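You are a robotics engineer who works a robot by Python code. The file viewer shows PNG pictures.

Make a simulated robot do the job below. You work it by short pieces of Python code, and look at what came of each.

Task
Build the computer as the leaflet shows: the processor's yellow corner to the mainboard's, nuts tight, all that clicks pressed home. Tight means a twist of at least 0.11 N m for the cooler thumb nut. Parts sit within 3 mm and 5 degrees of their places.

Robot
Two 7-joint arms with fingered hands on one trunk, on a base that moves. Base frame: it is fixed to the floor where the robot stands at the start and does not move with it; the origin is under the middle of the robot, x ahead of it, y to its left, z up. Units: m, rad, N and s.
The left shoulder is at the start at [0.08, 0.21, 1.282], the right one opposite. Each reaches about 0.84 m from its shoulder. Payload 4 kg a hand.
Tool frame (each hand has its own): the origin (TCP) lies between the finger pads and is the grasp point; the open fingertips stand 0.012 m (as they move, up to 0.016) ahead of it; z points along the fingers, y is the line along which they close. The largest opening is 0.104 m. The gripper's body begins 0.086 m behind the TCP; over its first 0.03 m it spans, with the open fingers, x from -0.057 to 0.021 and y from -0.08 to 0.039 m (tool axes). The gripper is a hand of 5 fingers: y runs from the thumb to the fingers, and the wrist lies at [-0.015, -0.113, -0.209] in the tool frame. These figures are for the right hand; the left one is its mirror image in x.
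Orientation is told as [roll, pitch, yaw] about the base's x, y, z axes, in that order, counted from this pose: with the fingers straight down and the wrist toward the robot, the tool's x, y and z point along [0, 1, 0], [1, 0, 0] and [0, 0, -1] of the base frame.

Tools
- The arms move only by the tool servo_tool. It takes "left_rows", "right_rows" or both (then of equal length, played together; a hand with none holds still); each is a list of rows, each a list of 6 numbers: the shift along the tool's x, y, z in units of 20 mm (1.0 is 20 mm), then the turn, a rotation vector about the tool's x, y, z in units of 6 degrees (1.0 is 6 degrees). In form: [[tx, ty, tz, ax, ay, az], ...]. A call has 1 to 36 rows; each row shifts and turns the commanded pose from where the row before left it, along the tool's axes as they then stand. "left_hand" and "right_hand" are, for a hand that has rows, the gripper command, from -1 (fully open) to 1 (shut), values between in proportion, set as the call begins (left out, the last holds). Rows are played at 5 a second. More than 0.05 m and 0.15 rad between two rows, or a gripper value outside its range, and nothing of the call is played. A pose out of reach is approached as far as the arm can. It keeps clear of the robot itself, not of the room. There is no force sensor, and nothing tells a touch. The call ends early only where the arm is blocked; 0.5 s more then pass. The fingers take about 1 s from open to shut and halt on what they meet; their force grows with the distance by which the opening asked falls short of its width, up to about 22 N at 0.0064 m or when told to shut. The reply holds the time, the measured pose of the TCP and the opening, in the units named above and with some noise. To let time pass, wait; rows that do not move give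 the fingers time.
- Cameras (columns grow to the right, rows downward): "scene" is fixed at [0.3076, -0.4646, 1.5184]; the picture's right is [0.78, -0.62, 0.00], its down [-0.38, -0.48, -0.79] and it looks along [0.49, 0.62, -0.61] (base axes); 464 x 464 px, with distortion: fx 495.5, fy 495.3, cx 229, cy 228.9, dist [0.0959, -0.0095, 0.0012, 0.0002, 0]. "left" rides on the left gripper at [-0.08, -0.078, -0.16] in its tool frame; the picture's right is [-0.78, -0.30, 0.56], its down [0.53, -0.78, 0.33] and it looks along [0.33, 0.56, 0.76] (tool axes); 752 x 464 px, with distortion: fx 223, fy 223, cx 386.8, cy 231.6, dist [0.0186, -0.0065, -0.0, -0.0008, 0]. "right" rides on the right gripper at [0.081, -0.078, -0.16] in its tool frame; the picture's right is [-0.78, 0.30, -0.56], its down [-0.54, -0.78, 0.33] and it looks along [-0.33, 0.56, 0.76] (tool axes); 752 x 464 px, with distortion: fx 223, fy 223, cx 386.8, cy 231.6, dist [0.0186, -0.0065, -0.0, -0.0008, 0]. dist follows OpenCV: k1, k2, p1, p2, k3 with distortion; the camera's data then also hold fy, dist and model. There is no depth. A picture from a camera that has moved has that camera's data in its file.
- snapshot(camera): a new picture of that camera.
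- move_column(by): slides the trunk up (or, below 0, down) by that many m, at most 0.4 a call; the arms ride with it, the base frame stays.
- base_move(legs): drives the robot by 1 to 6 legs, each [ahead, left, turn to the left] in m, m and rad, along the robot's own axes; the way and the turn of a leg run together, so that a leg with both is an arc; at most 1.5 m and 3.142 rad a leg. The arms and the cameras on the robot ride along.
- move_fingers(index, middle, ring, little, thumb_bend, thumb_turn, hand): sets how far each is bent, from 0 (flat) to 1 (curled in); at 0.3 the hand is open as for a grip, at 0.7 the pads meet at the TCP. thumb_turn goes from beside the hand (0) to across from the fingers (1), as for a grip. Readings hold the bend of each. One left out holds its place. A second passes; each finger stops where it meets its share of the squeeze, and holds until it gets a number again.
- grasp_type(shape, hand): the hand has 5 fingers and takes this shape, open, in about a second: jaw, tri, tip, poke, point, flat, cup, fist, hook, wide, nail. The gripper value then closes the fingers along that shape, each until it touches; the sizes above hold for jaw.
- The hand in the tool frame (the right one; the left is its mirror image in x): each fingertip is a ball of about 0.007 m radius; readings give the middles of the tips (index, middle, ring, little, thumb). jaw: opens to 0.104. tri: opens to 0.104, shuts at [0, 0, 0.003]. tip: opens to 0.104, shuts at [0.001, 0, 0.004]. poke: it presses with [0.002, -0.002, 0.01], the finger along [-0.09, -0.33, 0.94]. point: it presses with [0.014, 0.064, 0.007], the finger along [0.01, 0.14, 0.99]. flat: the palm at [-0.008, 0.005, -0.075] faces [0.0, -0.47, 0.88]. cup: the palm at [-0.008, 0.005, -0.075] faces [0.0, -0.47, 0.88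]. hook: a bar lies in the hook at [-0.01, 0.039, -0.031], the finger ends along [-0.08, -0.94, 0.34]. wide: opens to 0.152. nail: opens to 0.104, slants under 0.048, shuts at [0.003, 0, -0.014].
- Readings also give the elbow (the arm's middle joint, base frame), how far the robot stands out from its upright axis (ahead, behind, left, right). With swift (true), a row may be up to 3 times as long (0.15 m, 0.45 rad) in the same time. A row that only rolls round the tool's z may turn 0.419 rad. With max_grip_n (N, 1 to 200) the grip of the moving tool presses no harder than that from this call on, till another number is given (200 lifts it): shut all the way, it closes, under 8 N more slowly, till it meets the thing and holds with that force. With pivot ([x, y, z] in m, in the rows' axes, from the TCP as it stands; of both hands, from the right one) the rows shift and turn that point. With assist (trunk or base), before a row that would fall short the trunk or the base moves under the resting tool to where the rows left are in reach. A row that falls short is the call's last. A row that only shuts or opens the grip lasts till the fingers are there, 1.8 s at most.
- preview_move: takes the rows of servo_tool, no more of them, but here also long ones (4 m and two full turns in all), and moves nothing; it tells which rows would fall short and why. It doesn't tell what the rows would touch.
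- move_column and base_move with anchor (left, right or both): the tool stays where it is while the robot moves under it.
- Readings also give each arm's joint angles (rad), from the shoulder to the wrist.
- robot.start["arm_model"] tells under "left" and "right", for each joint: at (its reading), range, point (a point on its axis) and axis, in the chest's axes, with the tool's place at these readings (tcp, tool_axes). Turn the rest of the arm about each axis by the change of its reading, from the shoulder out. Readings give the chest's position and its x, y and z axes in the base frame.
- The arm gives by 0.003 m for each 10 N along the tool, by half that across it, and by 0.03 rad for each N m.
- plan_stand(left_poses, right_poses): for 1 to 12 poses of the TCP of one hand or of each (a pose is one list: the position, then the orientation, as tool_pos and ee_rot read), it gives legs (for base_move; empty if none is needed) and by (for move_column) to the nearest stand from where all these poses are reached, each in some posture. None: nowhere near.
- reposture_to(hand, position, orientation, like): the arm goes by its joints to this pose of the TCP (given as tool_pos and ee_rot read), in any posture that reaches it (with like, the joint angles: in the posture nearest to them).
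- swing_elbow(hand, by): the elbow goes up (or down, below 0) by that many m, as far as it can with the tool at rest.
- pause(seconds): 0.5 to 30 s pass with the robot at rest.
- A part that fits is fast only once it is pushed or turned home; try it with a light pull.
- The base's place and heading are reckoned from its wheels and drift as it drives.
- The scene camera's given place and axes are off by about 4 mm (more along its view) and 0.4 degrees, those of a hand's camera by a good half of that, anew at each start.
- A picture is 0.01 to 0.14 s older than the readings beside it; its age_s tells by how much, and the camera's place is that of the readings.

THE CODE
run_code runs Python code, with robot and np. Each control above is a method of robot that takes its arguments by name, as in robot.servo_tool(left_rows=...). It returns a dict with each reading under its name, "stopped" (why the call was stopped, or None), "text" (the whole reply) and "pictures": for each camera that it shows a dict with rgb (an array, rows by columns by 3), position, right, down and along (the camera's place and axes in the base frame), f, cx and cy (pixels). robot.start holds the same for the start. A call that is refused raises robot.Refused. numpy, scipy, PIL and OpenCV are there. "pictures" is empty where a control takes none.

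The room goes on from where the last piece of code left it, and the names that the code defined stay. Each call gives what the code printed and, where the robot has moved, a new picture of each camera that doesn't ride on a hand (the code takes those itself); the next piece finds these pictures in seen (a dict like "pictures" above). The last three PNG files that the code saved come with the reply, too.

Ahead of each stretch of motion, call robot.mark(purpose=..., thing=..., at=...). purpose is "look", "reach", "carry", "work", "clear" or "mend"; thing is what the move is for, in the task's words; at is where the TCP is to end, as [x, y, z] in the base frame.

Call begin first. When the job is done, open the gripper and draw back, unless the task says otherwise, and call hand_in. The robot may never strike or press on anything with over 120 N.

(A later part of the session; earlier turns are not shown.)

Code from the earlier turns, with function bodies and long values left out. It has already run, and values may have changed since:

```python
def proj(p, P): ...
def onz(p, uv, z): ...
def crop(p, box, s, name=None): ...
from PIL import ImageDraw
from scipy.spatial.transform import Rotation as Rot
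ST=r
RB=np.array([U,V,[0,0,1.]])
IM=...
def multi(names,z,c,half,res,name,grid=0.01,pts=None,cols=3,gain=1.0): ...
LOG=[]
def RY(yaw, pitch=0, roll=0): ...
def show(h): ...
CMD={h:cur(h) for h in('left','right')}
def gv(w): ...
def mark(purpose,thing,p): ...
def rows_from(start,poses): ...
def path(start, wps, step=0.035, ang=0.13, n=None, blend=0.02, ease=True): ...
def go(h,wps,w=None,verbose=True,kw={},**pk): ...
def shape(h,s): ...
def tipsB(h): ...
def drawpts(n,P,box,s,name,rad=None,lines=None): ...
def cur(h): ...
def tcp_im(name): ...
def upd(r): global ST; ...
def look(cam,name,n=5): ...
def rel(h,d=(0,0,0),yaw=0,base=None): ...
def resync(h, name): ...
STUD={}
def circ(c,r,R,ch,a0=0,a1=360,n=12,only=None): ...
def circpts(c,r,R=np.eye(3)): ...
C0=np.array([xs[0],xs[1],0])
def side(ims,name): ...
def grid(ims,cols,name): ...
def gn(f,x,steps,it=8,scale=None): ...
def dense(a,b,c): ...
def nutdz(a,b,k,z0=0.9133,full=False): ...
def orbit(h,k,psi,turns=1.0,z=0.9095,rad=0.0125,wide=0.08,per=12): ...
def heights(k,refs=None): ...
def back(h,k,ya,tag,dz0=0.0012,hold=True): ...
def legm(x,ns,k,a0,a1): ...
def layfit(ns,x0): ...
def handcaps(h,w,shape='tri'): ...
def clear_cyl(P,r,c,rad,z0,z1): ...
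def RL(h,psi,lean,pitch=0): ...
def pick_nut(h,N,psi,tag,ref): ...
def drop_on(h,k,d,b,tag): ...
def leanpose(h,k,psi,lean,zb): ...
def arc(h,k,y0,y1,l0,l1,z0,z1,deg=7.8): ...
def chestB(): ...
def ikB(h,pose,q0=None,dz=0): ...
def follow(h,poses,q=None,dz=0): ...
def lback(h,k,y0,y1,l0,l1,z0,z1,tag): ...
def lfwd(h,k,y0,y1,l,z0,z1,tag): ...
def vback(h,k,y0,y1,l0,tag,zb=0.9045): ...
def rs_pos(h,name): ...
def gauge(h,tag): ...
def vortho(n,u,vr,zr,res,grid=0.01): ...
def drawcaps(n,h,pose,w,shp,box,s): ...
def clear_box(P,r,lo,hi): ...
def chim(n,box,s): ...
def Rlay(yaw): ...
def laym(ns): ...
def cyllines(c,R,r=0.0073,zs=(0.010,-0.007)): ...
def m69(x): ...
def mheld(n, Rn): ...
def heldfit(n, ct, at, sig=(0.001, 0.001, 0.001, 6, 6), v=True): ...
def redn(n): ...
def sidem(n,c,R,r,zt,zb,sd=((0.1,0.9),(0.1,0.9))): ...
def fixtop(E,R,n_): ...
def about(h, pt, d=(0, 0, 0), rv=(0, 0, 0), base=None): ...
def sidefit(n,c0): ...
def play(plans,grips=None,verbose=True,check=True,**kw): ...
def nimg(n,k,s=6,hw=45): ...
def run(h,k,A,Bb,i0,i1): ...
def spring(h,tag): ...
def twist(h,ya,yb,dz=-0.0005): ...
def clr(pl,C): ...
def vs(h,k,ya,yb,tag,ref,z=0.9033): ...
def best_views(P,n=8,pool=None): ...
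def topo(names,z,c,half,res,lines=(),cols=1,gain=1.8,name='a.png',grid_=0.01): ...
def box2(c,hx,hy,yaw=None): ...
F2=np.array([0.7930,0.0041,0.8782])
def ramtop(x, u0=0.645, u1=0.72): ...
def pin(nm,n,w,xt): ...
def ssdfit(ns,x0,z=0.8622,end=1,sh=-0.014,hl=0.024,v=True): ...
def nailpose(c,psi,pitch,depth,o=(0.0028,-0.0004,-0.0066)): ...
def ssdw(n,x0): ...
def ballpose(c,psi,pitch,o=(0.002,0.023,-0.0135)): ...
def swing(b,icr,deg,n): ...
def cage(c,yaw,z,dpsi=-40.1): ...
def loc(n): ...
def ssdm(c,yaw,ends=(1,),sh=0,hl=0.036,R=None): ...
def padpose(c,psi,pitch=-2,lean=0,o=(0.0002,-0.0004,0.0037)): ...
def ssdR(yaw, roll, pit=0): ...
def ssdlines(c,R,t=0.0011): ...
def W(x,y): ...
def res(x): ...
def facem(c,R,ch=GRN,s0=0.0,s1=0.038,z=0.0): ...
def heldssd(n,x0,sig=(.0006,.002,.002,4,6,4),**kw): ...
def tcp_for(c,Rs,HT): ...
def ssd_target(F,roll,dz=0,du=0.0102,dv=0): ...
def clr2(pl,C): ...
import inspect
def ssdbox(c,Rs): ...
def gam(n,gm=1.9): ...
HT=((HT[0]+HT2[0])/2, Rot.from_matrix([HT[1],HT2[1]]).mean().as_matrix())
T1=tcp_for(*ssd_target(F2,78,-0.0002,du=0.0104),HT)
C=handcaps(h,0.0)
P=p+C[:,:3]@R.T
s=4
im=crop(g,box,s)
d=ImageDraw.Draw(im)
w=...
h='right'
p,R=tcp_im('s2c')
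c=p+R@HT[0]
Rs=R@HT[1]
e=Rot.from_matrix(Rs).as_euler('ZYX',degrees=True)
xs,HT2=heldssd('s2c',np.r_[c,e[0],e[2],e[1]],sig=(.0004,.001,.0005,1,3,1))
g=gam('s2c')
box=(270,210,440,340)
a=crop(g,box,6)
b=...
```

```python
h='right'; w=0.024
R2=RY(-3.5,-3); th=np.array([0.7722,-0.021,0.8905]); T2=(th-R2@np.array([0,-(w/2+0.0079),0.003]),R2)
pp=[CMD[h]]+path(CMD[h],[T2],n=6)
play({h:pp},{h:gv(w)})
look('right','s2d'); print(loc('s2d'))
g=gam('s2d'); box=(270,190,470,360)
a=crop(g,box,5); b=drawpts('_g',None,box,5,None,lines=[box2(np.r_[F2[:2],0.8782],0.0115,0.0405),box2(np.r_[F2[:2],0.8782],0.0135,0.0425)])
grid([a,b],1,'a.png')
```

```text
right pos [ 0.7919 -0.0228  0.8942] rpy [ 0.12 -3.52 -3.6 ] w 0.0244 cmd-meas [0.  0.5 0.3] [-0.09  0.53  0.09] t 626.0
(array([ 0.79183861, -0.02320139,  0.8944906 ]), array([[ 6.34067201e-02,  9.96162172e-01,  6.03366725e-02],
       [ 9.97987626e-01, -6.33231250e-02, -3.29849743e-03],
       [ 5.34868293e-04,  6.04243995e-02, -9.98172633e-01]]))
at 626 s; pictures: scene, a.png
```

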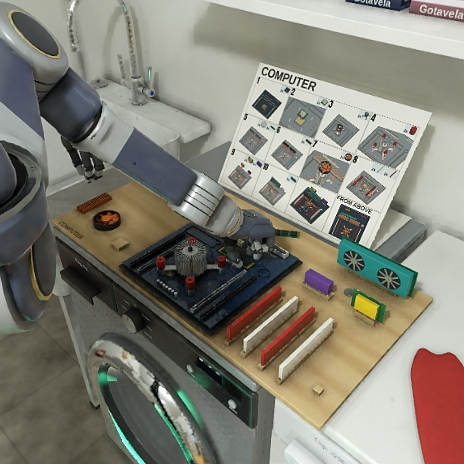

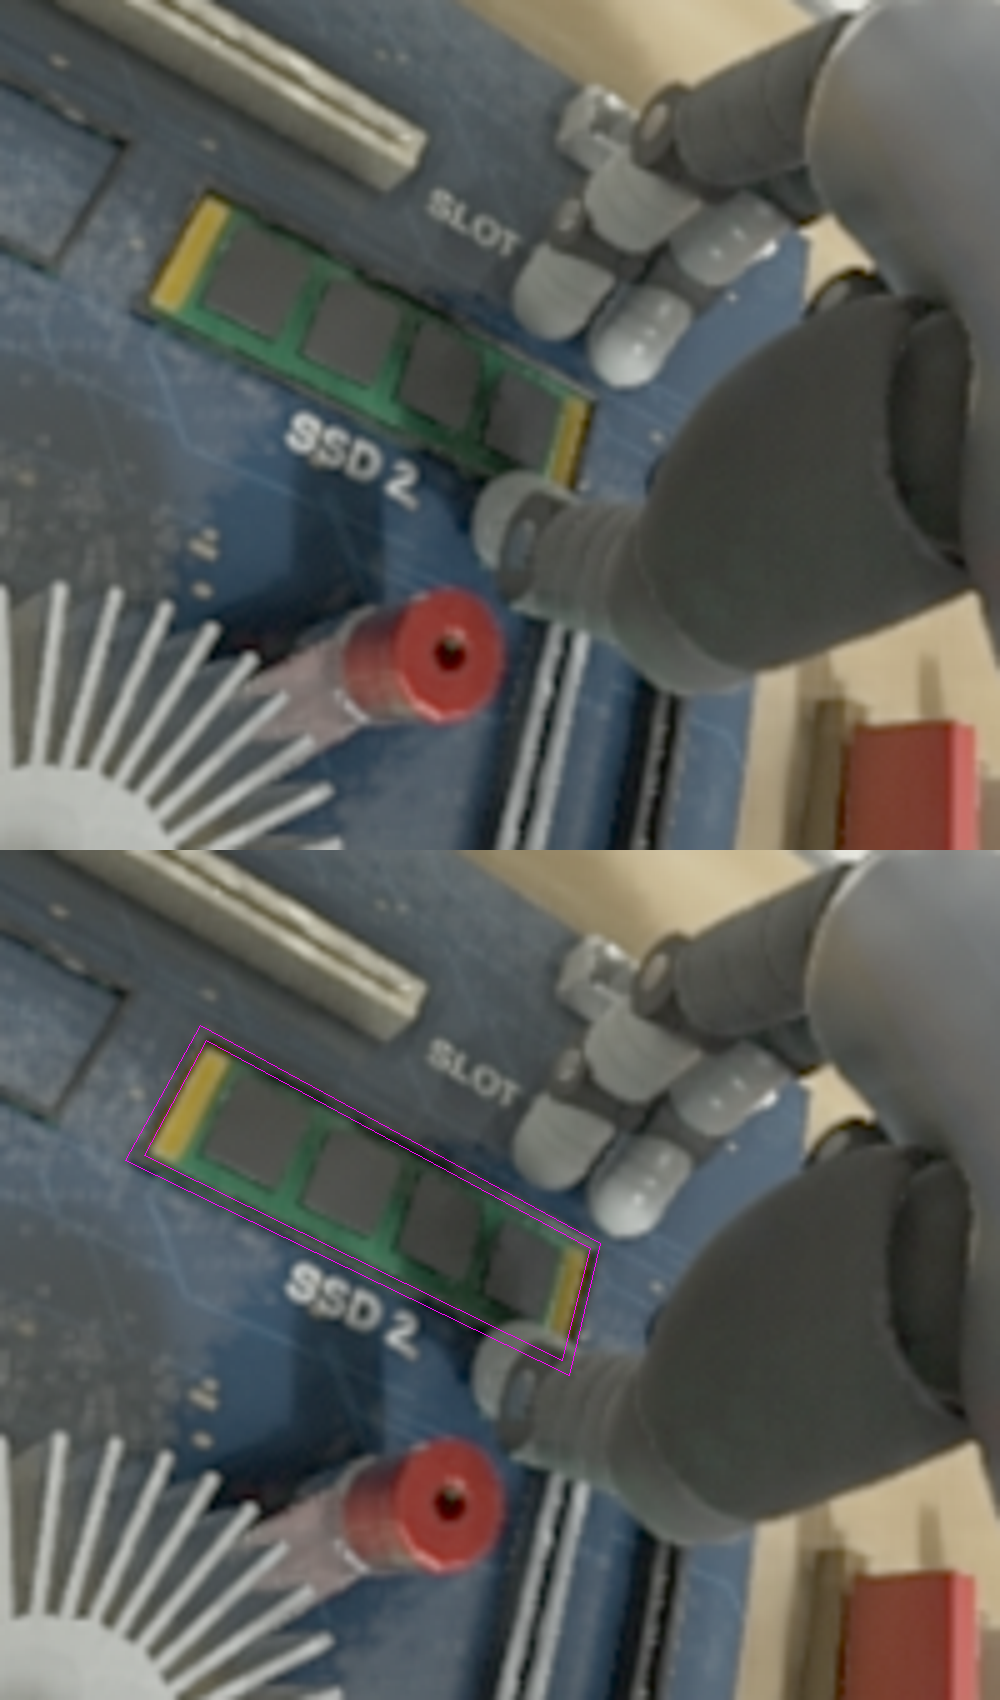

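```python
topo(['s2d','s2b'],0.8782,F2[:2],(0.022,0.052),0.0001,lines=[],cols=1,gain=1.9,name='a.png',grid_=0.01)
topo(['s2d'],0.8782,F2[:2],(0.022,0.052),0.0001,lines=[box2(np.r_[F2[:2],0.8782],0.0115,0.0405),box2(np.r_[F2[:2],0.8782],0.0135,0.0425)],cols=1,gain=1.9,name='b.png',grid_=0.05)
print(IM['s2d']['position'])
```

```text
[0.70808961 0.06169381 1.04861501]
at 626 s; pictures: a.png, b.png
```

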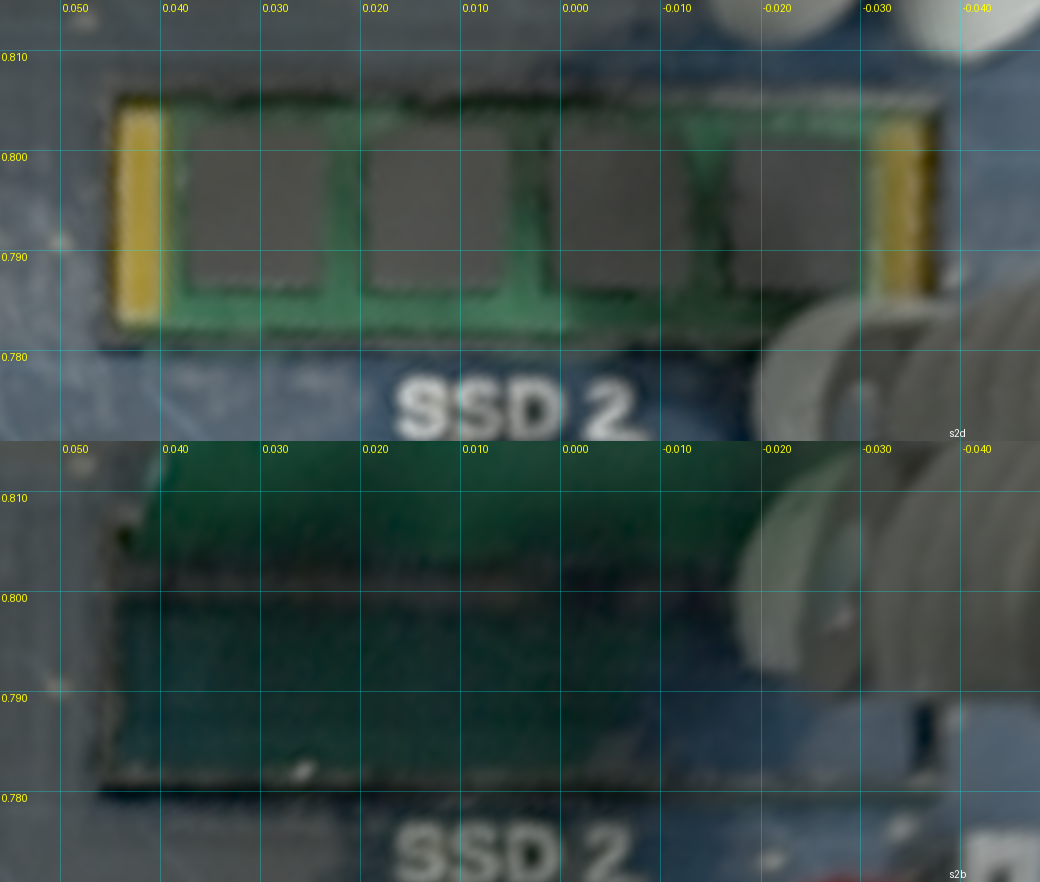

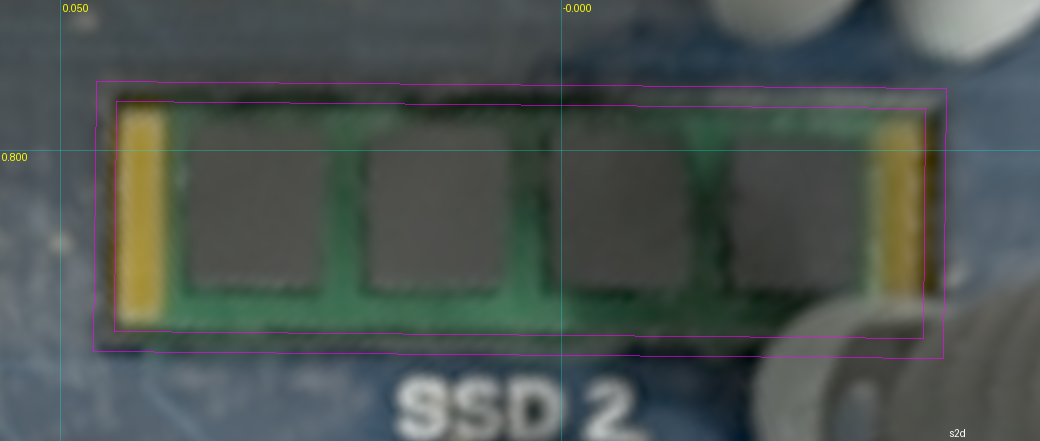

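```python
h='right'
resync(h,'s2d')
Rp=RY(-2,-1); c=np.array([0.7930,0.004,0.0])
C=handcaps(h,0.0); print(clr2([(c+[0,0,0.888],Rp)],C))
mark('work','SSD',c+[0,0,0.8855])
pp=path(CMD[h],[(c+[0,0,0.8965],Rp)],n=3)+[(c+[0,0,z],Rp) for z in (0.8935,0.8905,0.8875,0.8852,0.8852)]
play({h:pp},{h:1.0},max_grip_n=200)
look('right','s2e'); print(loc('s2e')); print(ST['right_fingertips'])
g=gam('s2e'); box=(270,190,470,360); crop(g,box,5,'a.png')
```

```text
resync [-0. -1. -0.] [ 0.   -0.47 -0.14]
[5]
right pos [0.7949 0.0039 0.8918] rpy [-0.1  -1.25 -2.06] w 0.0001 cmd-meas [-1.9  0.1 -6.6] [0.1  0.25 0.06] t 628.1
(array([0.79481171, 0.00520267, 0.89134131]), array([[ 0.03571874,  0.99915248,  0.02045728],
       [ 0.99935886, -0.03566078, -0.00319128],
       [-0.00245905,  0.02055815, -0.99978563]]))
[[0.0083, -0.0016, 0.0029], [-0.0093, 0.0001, 0.0035], [-0.0256, -0.0051, -0.0583], [-0.037, -0.0073, -0.0654], [-0.0002, -0.0074, 0.0028]]
at 628 s; pictures: scene, a.png
```

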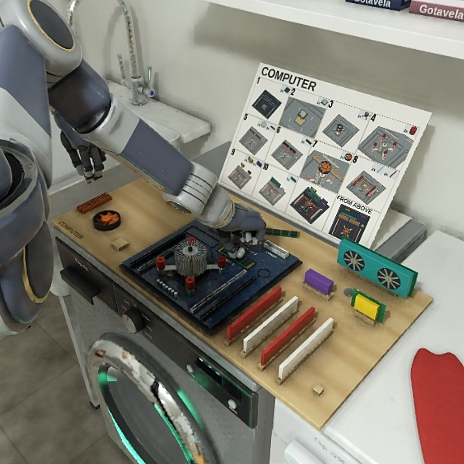

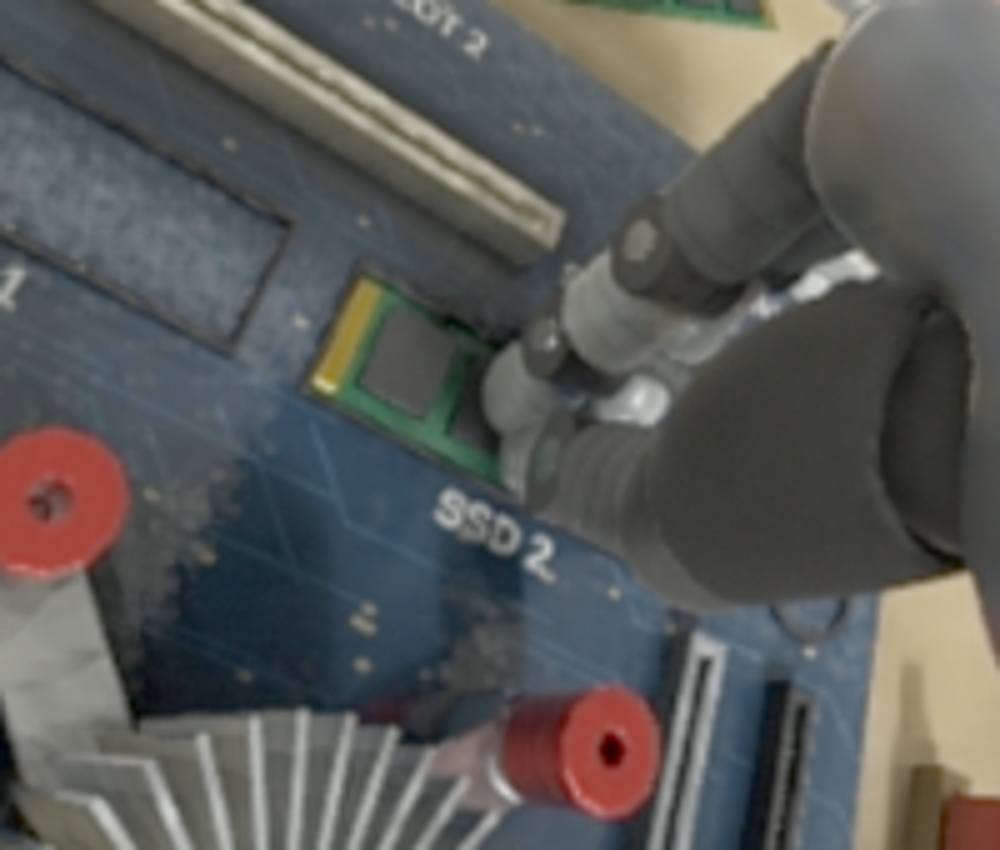

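```python
for b in best_views((0.873,-0.2065,0.864),14): print(b)
for t in LOG[::-1]:
    if 'nail' in t:
        print([l for l in t.split('\n') if 'right' in l and ('tips' in l or 'bend' in l or 'width' in l or 'opening' in l)]); break
for psi in (-80,-90,-100):
  for dz in (0,-0.06,-0.12):
    P=nailpose(np.array([0.873,-0.2065,0.861]),psi,0,0,o=(0.0018,0,-0.0062))
    hov=(P[0]+[0,0,0.09],P[1])
    pp=path(CMD['right'],[rel('right',(0,0,0.09)),hov,P],step=0.02)
    print(psi,dz,follow('right',pp,dz=dz))
print([ (j['range']) for j in robot.start['arm_model']['right']['joints']] if 'joints' in robot.start['arm_model']['right'] else robot.start['arm_model']['right'])
print(ST['trunk travel left (down, up)'],ST['stands out'])
```

```text
(np.float64(0.21271494132596147), 'R62', [0.31, -0.69], [385, 423])
(np.float64(0.2330975559761672), 'R19', [0.88, 0.31], [427, 351])
(np.float64(0.23375328145264163), 'R20', [0.88, 0.31], [427, 351])
(np.float64(0.23398544546535796), 'R31', [0.92, -0.22], [345, 169])
(np.float64(0.24574428986235397), 'R21', [0.81, 0.28], [416, 350])
(np.float64(0.248576843640443), 'R30', [0.83, -0.19], [338, 177])
(np.float64(0.25846313850534547), 'R61', [0.24, -0.55], [359, 400])
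(np.float64(0.2934575722896171), 'R18', [0.62, 0.21], [383, 349])
(np.float64(0.30217909561054657), 'R68', [0.43, -0.26], [340, 260])
(np.float64(0.31370826668922996), 'R95', [1.44, 1.07], [507, 276])
(np.float64(0.3189948332796162), 'R89', [1.53, 1.14], [499, 264])
(np.float64(0.3191840972907049), 'R87', [1.53, 1.14], [499, 264])
(np.float64(0.31952417381708065), 'R88', [1.52, 1.13], [499, 264])
(np.float64(0.31963502274363254), 'R91', [1.52, 1.14], [500, 266])
['right_gripper_width: 0.0374', 'right_bend: [0.66, 0.93, 0.95, 0.96, 0.46, 1.0]', 'right_fingertips: [[0.0019, 0.0257, -0.0137], [-0.0093, -0.0038, -0.0472], [-0.0247, -0.0063, -0.0559], [-0.0361, -0.0077, -0.0614], [0.0022, -0.0268, -0.0148]]']
-80 0 ('.......................', array([-0.39,  1.19,  1.67,  0.43, -2.19, -1.12,  1.61]), array([ 0.5599, -0.0545,  1.1736]))
-80 -0.06 ('.......................', array([-0.48,  1.31,  1.7 ,  0.63, -2.19, -1.13,  1.46]), array([ 0.5567, -0.0262,  1.2074]))
-80 -0.12 ('.......................', array([-0.53,  1.43,  1.71,  0.75, -2.22, -1.17,  1.36]), array([ 0.555 , -0.0107,  1.2431]))
-90 0 ('.......................', array([-0.23,  1.2 ,  1.63,  0.13, -2.24, -1.32,  1.86]), array([ 0.5763, -0.0957,  1.174 ]))
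-90 -0.06 ('.......................', array([-0.38,  1.31,  1.67,  0.44, -2.22, -1.3 ,  1.68]), array([ 0.5699, -0.051 ,  1.2063]))
-90 -0.12 ('.......................', array([-0.45,  1.42,  1.69,  0.58, -2.24, -1.34,  1.57]), array([ 0.5672, -0.0313,  1.24  ]))
-100 0 ('.....................XXXX', array([-0.18,  1.21,  1.63,  0.05, -2.23, -1.42,  2.02]), array([ 0.5808, -0.1082,  1.1766]))
-100 -0.06 ('.........................', array([-0.22,  1.31,  1.65,  0.14, -2.24, -1.5 ,  1.93]), array([ 0.5864, -0.094 ,  1.2055]))
-100 -0.12 ('.........................', array([-0.33,  1.42,  1.68,  0.36, -2.25, -1.51,  1.79]), array([ 0.5819, -0.0617,  1.2384]))
{'at': [0.18361, 0.57875, -0.27105, 2.10417, 0.09966, -2.01446, 0.16685], 'range': [[-1.8675, 1.8675], [-1.15192, 2.16421], [-2.56563, 2.56563], [0.03491, 2.56563], [-2.86234, 2.86234], [-2.00713, 2.00713], [-3.00197, 3.00197]], 'point': [[0.0764, -0.2105, 0.0702], [0.0766, -0.2105, 0.0002], [0.1252, -0.2194, -0.075], [0.2218, -0.2426, -0.2611], [0.2471, -0.2277, -0.1675], [0.3387, -0.197, 0.0121], [0.3811, -0.197, -0.0436]], 'axis': [[0.0026, 0.0004, -1.0], [-0.1825, -0.9832, -0.0008], [0.54, -0.0995, -0.8357], [0.0441, -0.9883, 0.1462], [0.4493, 0.1503, 0.8807], [0.1326, -0.986, 0.1007], [0.6051, 0.0001, -0.7961]], 'slides': [False, False, False, False, False, False, False], 'tcp': [0.4531, -0.182, -0.1966], 'tool_axes': [[-0.0003, 1.0, -0.0001], [1.0, 0.0003, 0.0041], [0.0041, -0.0001, -1.0]]}
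[-0.657, 0.183] [0.608, 0.27, 0.527, 0.299]
at 628 s; pictures: none, as the robot has not moved
```

```python
ns=['R62','R31','R19','R61','R68','R18']
multi(ns,0.8642,(0.865,-0.21),(0.065,0.085),0.00033,'a.png',gain=1.4)
multi(ns,0.910,(0.85,-0.24),(0.05,0.07),0.00028,'b.png',gain=1.4)
multi(ns,0.896,(0.845,-0.165),(0.04,0.05),0.0002,'c.png',gain=1.4)
```

```text
at 628 s; pictures: a.png, b.png, c.png
```

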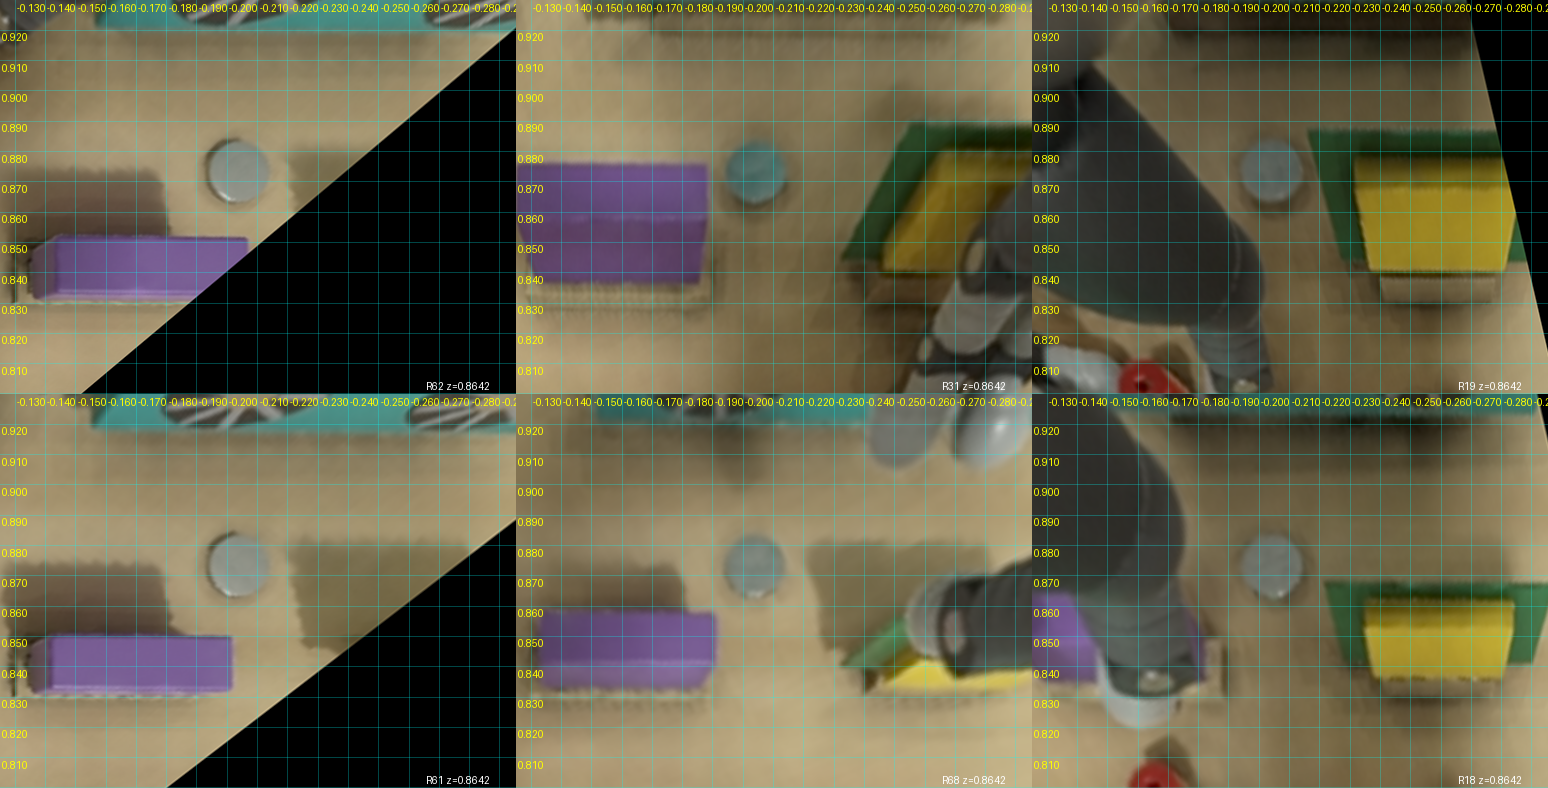

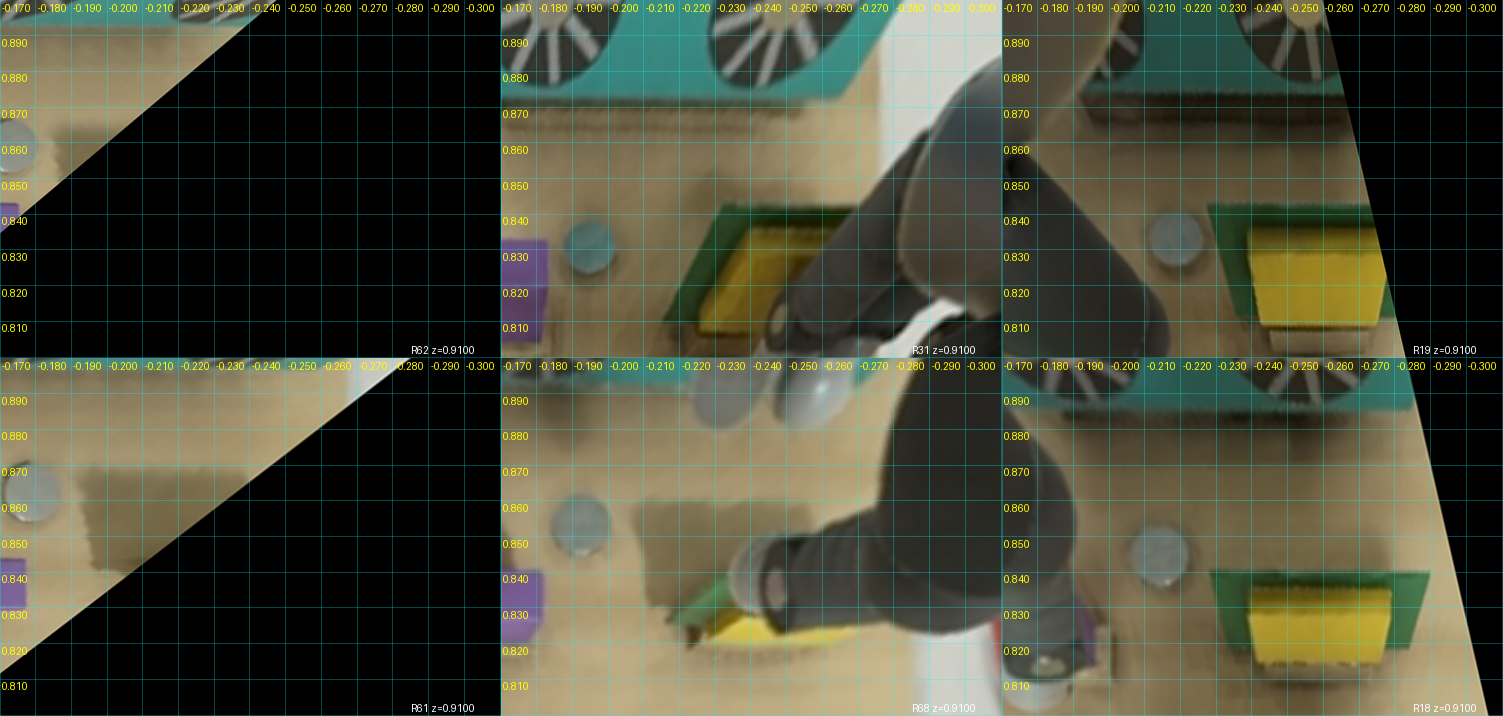

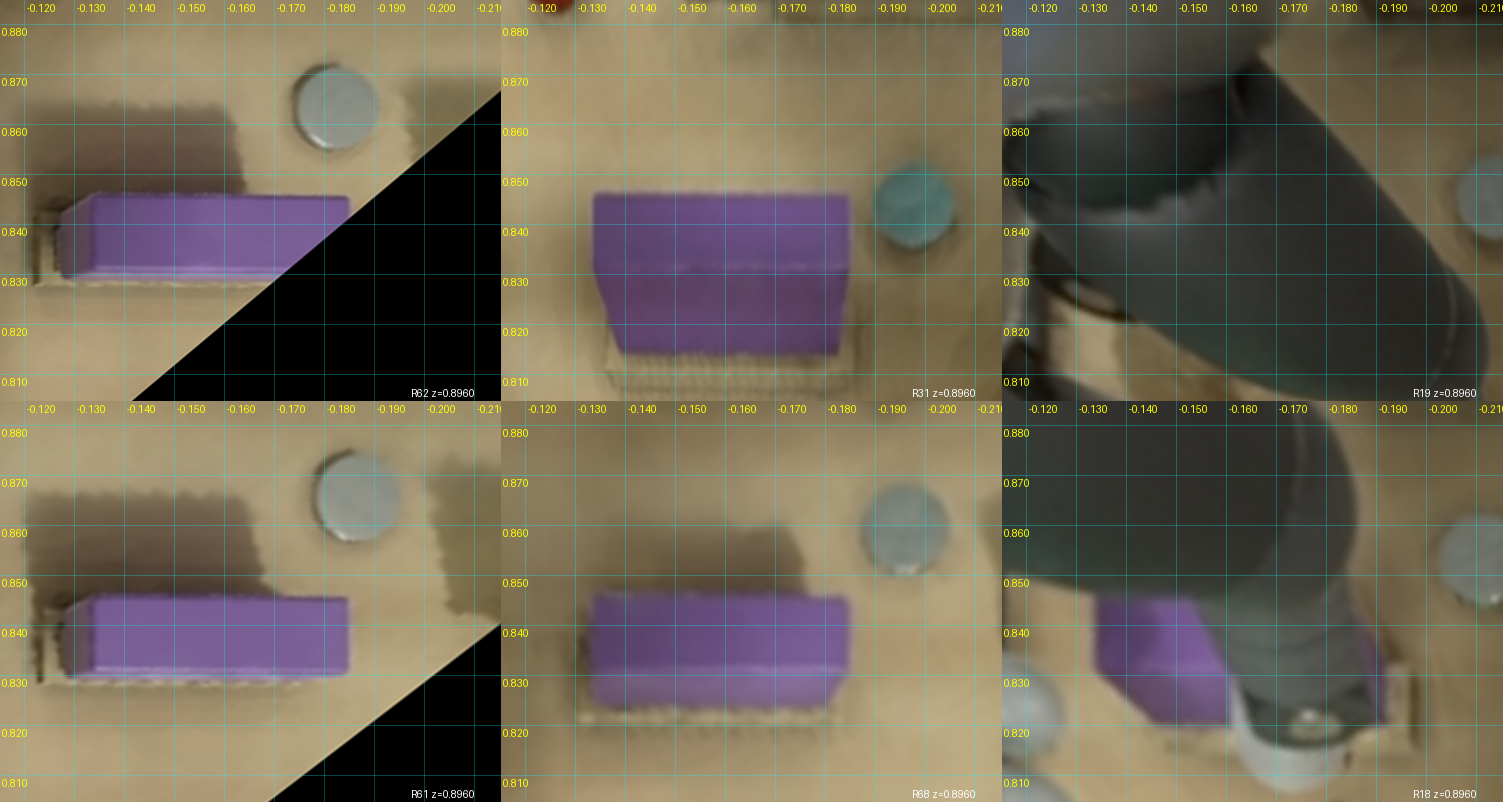

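```python
h='right'
CN=np.array([0.8733,-0.2038,0.861])
def coinpose(c,psi,pitch=0,dz=0): return nailpose(np.array(c,float)+[0,0,dz],psi,pitch,0,o=(0.0020,-0.0004,-0.0062))
go(h,[rel(h,(0,0,-0.0028))],n=1)
print(ST['right_fingertips'])
P=coinpose(CN,-94)
hov=(P[0]+[-0.0,0,0.21],P[1])
pp=path(CMD[h],[rel(h,(0,0,0.045)),hov],step=0.035,ang=0.13)
print(len(pp),follow(h,pp))
print('left with trunk down',follow('left',[CMD['left']],dz=-0.12), RB@np.array(ST['left_elbow']))
print(robot.preview_move(right_rows=rows_from(CMD[h],pp))['text'][:600])
```

```text
right pos [0.7951 0.0036 0.8916] rpy [ 0.02 -1.46 -2.23] w 0.0001 cmd-meas [-2.1  0.4 -9.2] [-0.    0.46  0.23] t 628.8
[[0.0083, -0.0016, 0.0029], [-0.0078, -0.0011, 0.0018], [-0.0249, -0.0061, -0.061], [-0.0359, -0.0075, -0.0672], [-0.0002, -0.0074, 0.0028]]
16 ('................', array([-0.44,  1.57,  1.61,  0.57, -2.25, -1.51,  1.54]), array([ 0.5694, -0.0313,  1.2823]))
left with trunk down ('.', array([ 0.89,  1.16, -0.76,  1.04,  1.45, -1.99, -1.48]), array([0.4665, 0.4603, 1.1487])) [0.47433746 0.37594364 1.0689    ]
every row is in reach
right fingertips at the last pose, as now bent (base frame): [[0.9, -0.078, 1.062], [0.884, -0.08, 1.063], [0.867, -0.076, 1.126], [0.856, -0.076, 1.132], [0.891, -0.073, 1.062]]
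at 629 s; pictures: scene
```

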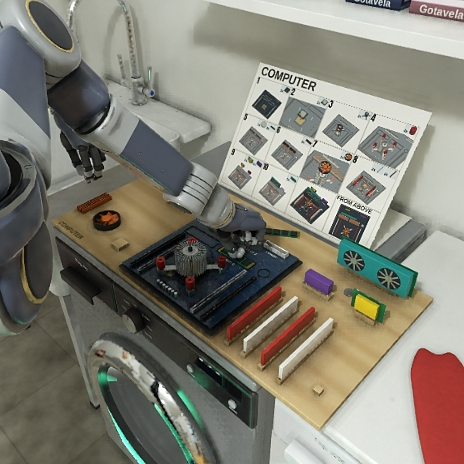

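```python
h='right'
P=coinpose(CN,-94); hov=(P[0]+[0,0,0.10],P[1])
mark('reach','coin',P[0])
pr=path(CMD[h],[rel(h,(0,0,0.05)),(np.array([0.84,-0.11,0.96]),RY(-55)),hov],step=0.035,ang=0.13)
LS=(np.array([0.86,0.21,1.075]),RY(-15,-15))
plf=path(CMD['left'],[LS],n=len(pr))
print(len(pr),follow(h,pr),follow('left',plf))
play({'right':pr[:5],'left':plf[:5]}) if False else None
play({'right':pr,'left':plf})
print(RB@np.array(ST['right_elbow']),RB@np.array(ST['left_elbow']),ST['right_joint angles'],ST['chest position'])
look('right','c0'); look('left','c0l'); print(loc('c0'))
side([crop(gam('c0',1.3),(0,0,752,464),1),crop(gam('c0l',1.3),(0,0,752,464),1)],'a.png')
```

```text
16 ('................', array([-0.38,  1.37,  1.65,  0.44, -2.21, -1.41,  1.7 ]), array([ 0.5727, -0.0496,  1.2258])) ('................', array([ 0.18,  0.71, -0.17,  1.55,  0.32, -1.36, -0.18]), array([0.4857, 0.2785, 1.043 ]))
right pos [ 0.871  -0.2035  0.9541] rpy [ -0.22   0.14 -93.96] w 0.0001 cmd-meas [ 0.2 -0.5  0.7] [-0.15 -0.21 -0.04] t 635.8
left pos [0.8607 0.2119 1.074 ] rpy [ -0.52 -14.93 -15.03] w 0.0235 cmd-meas [-0.7 -1.9  1. ] [ 0.47 -0.19  0.16] t 635.8
[ 0.56410219 -0.06817129  1.1645    ] [0.48613608 0.27451449 1.0388    ] [-0.36, 1.203, 0.897, 0.506, -1.459, -1.569, 1.623] [0.227, 0.0648, 1.2815]
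few marks []
(array([ 0.87104824, -0.20354662,  0.95413363]), array([[ 0.99761057, -0.06899376, -0.00360661],
       [-0.06898434, -0.99761416,  0.00267415],
       [-0.00378251, -0.00241897, -0.99998992]]))
at 636 s; pictures: scene, a.png
```

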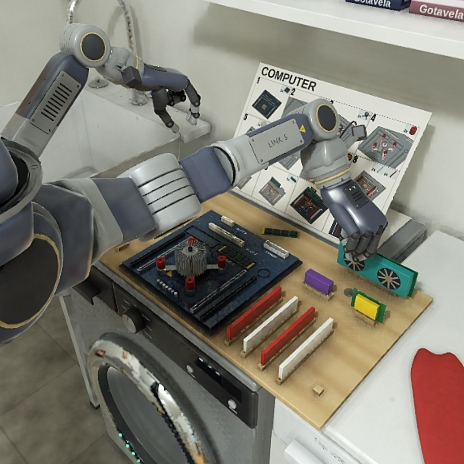

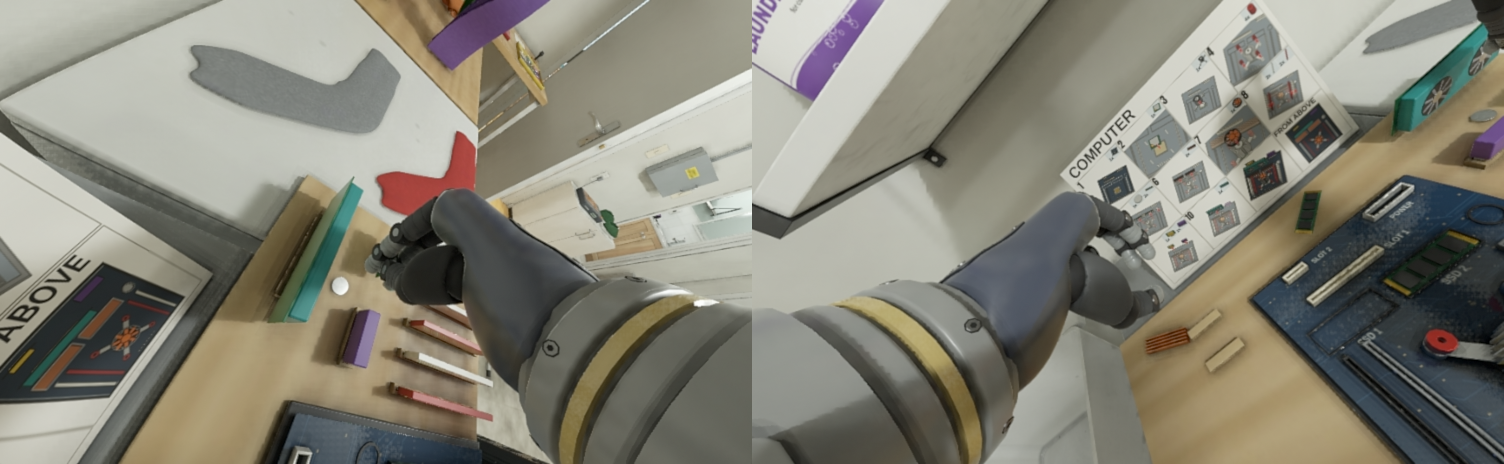

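```python
r=upd(robot.move_column(by=-0.12,anchor='right')); print(r['text'][:300])
CMD['left']=(CMD['left'][0]+[0,0,ST['chest position'][2]-1.2815],CMD['left'][1])
show('left'); show('right'); print(ST['chest position'],RB@np.array(ST['right_elbow']),ST['right_joint angles'],RB@np.array(ST['left_elbow']))
shape('right','nail')
look('right','c1'); look('left','c1l'); print(loc('c1l'))
side([crop(gam('c1',1.3),(230,140,530,400),3),crop(gam('c1l',1.3),(552,0,752,200),4)],'a.png')
```

```text
t: 638.3
left_tool_pos: [0.8223, 0.3278, 0.9549]
left_ee_rot: [-0.01, -0.26, -0.123]
left_gripper_width: 0.0235
left_shape: tri
left_bend: [0.62, 0.62, 0.95, 0.96, 0.61, 1.0]
left_fingertips: [[-0.0078, 0.0182, 0.004], [0.0089, 0.0178, 0.0041], [0.0253, -0.0067, -0.0558], [0.0356, -0.0077, -0.062], 
left pos [0.8606 0.2109 0.9545] rpy [ -0.51 -14.97 -15.05] w 0.0235 cmd-meas [-0.6 -0.9  1.2] [ 0.47 -0.16  0.18] t 638.3
right pos [ 0.8707 -0.2039  0.9545] rpy [ -0.21   0.14 -93.95] w 0.0001 cmd-meas [ 0.6 -0.2  0.3] [-0.15 -0.2  -0.05] t 638.3
[0.2258, 0.0653, 1.1622] [ 0.57169033 -0.05297951  1.0935    ] [-0.398, 1.375, 0.883, 0.625, -1.538, -1.73, 1.435] [0.48136138 0.27215605 0.9191    ]
right nail [0.32, 0.93, 0.97, 0.98, 0.33, 0.98] [[0.0015, 0.0552, 0.0033], [-0.009, -0.0046, -0.0464], [-0.0246, -0.0063, -0.0594], [-0.0363, -0.0068, -0.0651], [-0.0013, -0.0545, 0.003]] 0.095
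(array([0.86011087, 0.21128664, 0.95337671]), array([[ 0.26213336,  0.93265921,  0.2478566 ],
       [ 0.96499608, -0.25112517, -0.0756222 ],
       [-0.00828671,  0.25900375, -0.96584077]]))
at 639 s; pictures: scene, a.png
```

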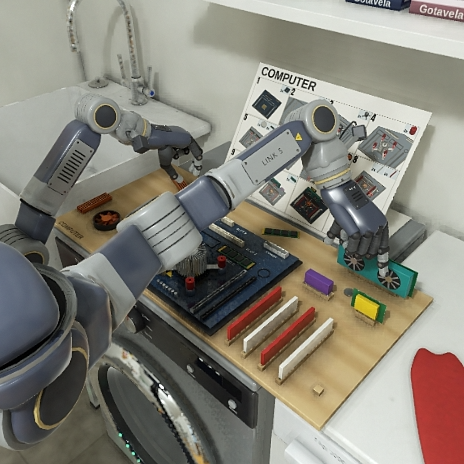

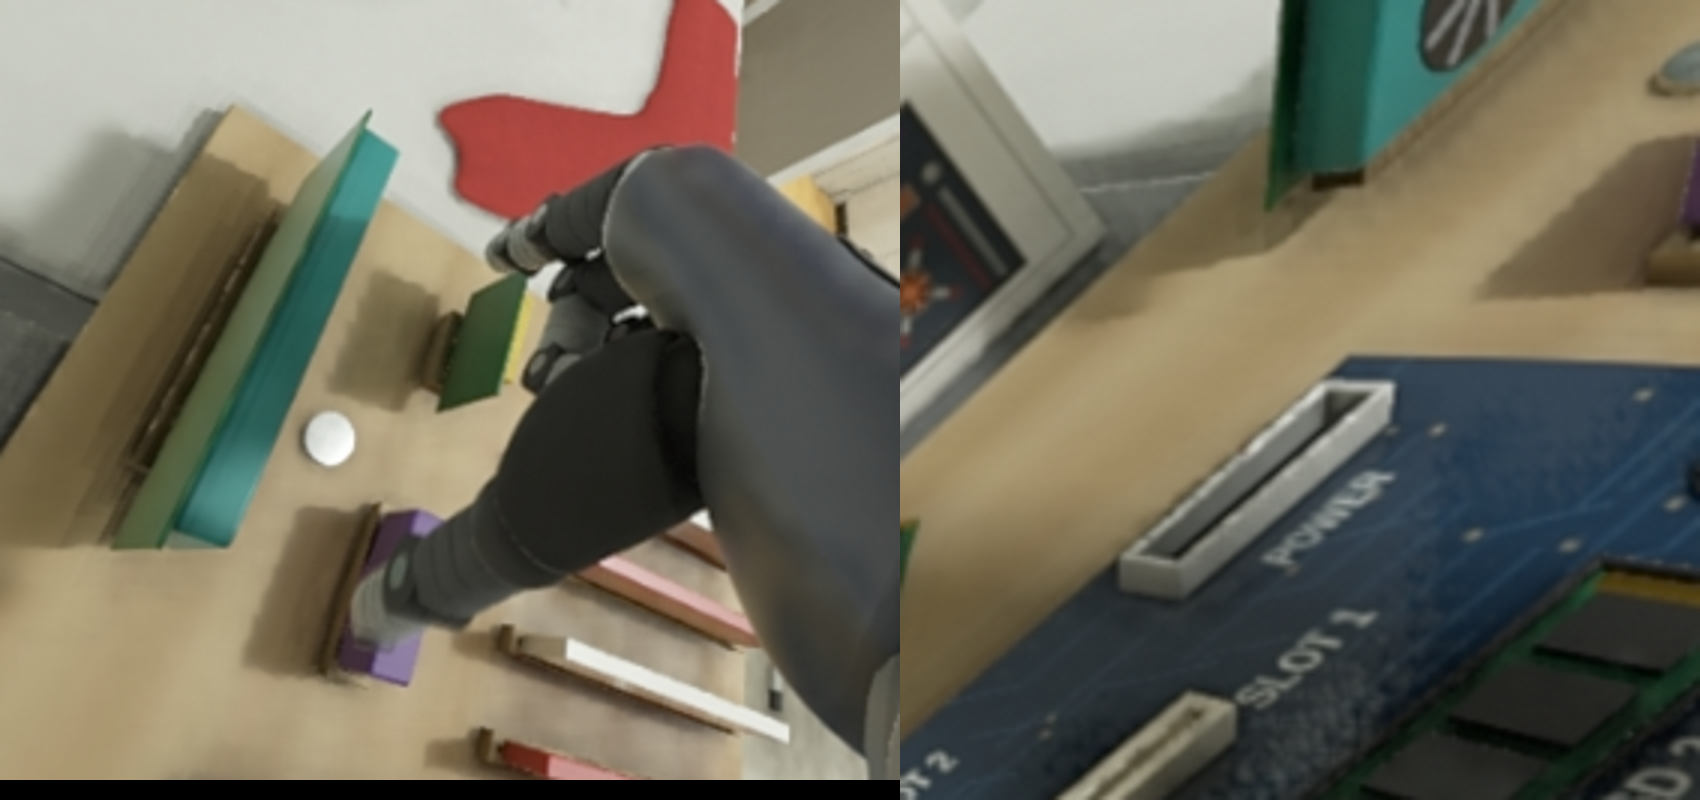

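```python
h='right'
P=coinpose(CN,-94)
go(h,[(P[0]+[0,0,0.042],P[1])],w=0.030,n=5)
look('right','c2'); print(loc('c2'),ST['right_fingertips'],ST['right_bend'])
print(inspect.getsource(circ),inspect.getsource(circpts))
def plugbox(z): return box2((0.8385,-0.1595,z),0.0075,0.0255)
card=np.array([[0.8385,-0.229,0.874],[0.8385,-0.229,0.914],[0.838,-0.289,0.914],[0.838,-0.289,0.874],[0.8385,-0.229,0.874]])
g=gam('c2',1.4); box=(270,170,500,370)
th_=np.linspace(0,2*np.pi,40); ci=CN+np.c_[0.01*np.cos(th_),0.01*np.sin(th_),0*th_+0.0032]
side([crop(g,box,4),drawpts('_g',tipsB(h),box,4,None,rad=0.0073,lines=[ci,plugbox(0.896),card])],'a.png')
```

```text
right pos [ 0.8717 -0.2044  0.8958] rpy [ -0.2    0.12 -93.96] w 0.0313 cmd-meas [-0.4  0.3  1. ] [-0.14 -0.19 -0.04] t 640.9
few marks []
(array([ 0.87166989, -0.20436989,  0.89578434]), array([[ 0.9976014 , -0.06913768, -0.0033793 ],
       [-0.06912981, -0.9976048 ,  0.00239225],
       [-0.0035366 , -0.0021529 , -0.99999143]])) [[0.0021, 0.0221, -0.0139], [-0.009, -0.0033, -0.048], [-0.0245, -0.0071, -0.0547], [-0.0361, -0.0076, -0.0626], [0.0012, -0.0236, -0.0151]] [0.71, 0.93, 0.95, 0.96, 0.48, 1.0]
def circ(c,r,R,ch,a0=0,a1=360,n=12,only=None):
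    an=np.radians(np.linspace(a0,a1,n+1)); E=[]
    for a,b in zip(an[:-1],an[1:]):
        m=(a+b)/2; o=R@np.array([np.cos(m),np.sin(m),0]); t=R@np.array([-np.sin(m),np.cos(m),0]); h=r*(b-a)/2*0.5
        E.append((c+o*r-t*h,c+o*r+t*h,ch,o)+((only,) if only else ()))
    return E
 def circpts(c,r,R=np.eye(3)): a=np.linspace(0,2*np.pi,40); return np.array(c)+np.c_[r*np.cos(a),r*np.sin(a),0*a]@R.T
at 641 s; pictures: scene, a.png
```

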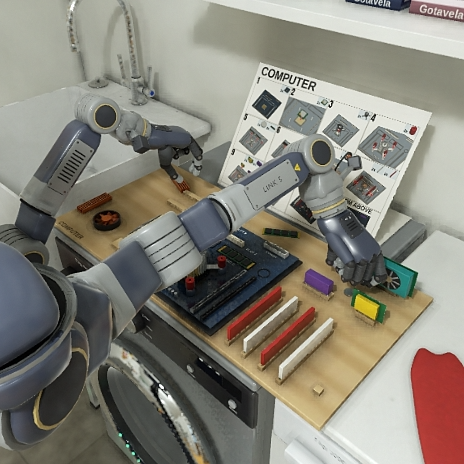

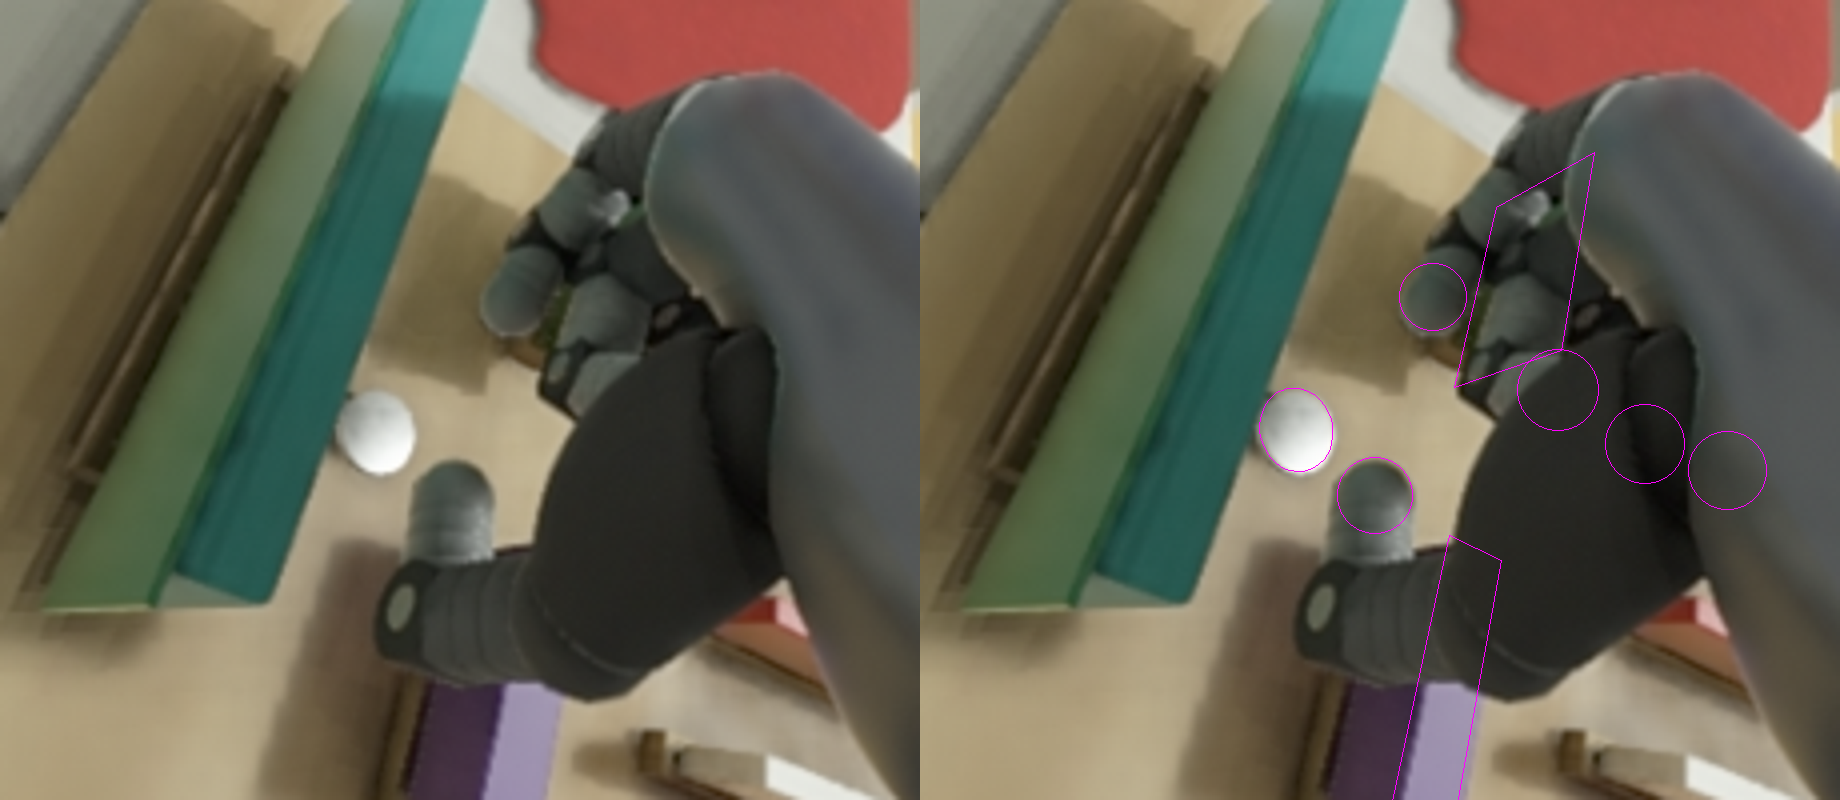

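```python
def ray(n,px):
    p=IM[n]; X=onz(p,np.array([px],float),0.8)[0]; d=X-p['position']; return p['position'],d/np.linalg.norm(d)
def ontool(n,px,x):
    o,d=ray(n,px); p,R=tcp_im(n); o=R.T@(o-p); d=R.T@d; return o+d*(x-o[0])/d[0]
for nm,px,xs_ in (('midDIP',(557,370),(-0.002,)),('cap',(665,318),(-0.002,-0.017,-0.031)),('blob',(610,205),(-0.009,-0.025)),('thumb cap',(398,605),(0.009,))):
    for x in xs_: print(nm,np.round(ontool('c2',(px[0]/4+270,px[1]/4+170),x),4))
look('scene','c2s',n=10)
g=gam('c2s',1.5); box=(300,235,410,330); s=10
p,R=cur('right'); J=np.array([(-0.026,0.019,-0.034),(-0.026,-0.007,-0.036),(-0.040,0.012,-0.042),(-0.039,-0.008,-0.044),(-0.010,0.021,-0.026)])
side([crop(g,box,8),drawpts('_g',p+J@R.T,box,8,None,rad=0.0085,lines=[plugbox(0.896),card])],'b.png')
g=gam('c2',2.0); crop(g,(380,190,480,290),9,'a.png')
```

```text
Traceback (most recent call last):
  File "code192", line 4, in ontool
    o,d=ray(n,px); p,R=tcp_im(n); o=R.T@(o-p); d=R.T@d; return o+d*(x-o[0])/d[0]
        ~~~^^^^^^
  File "code192", line 2, in ray
    p=IM[n]; X=onz(p,np.array([px],float),0.8)[0]; d=X-p['position']; return p['position'],d/np.linalg.norm(d)
               ~~~^^^^^^^^^^^^^^^^^^^^^^^^^^^^
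  File "code2", line 27, in onz
    d=ray(p,uv); t=(z-p['position'][2])/d[:,2]
  File "code192", line 2, in ray
    p=IM[n]; X=onz(p,np.array([px],float),0.8)[0]; d=X-p['position']; return p['position'],d/np.linalg.norm(d)
      ~~^^^
TypeError: unhashable type: 'dict'
at 641 s; pictures: none, as the robot has not moved
```

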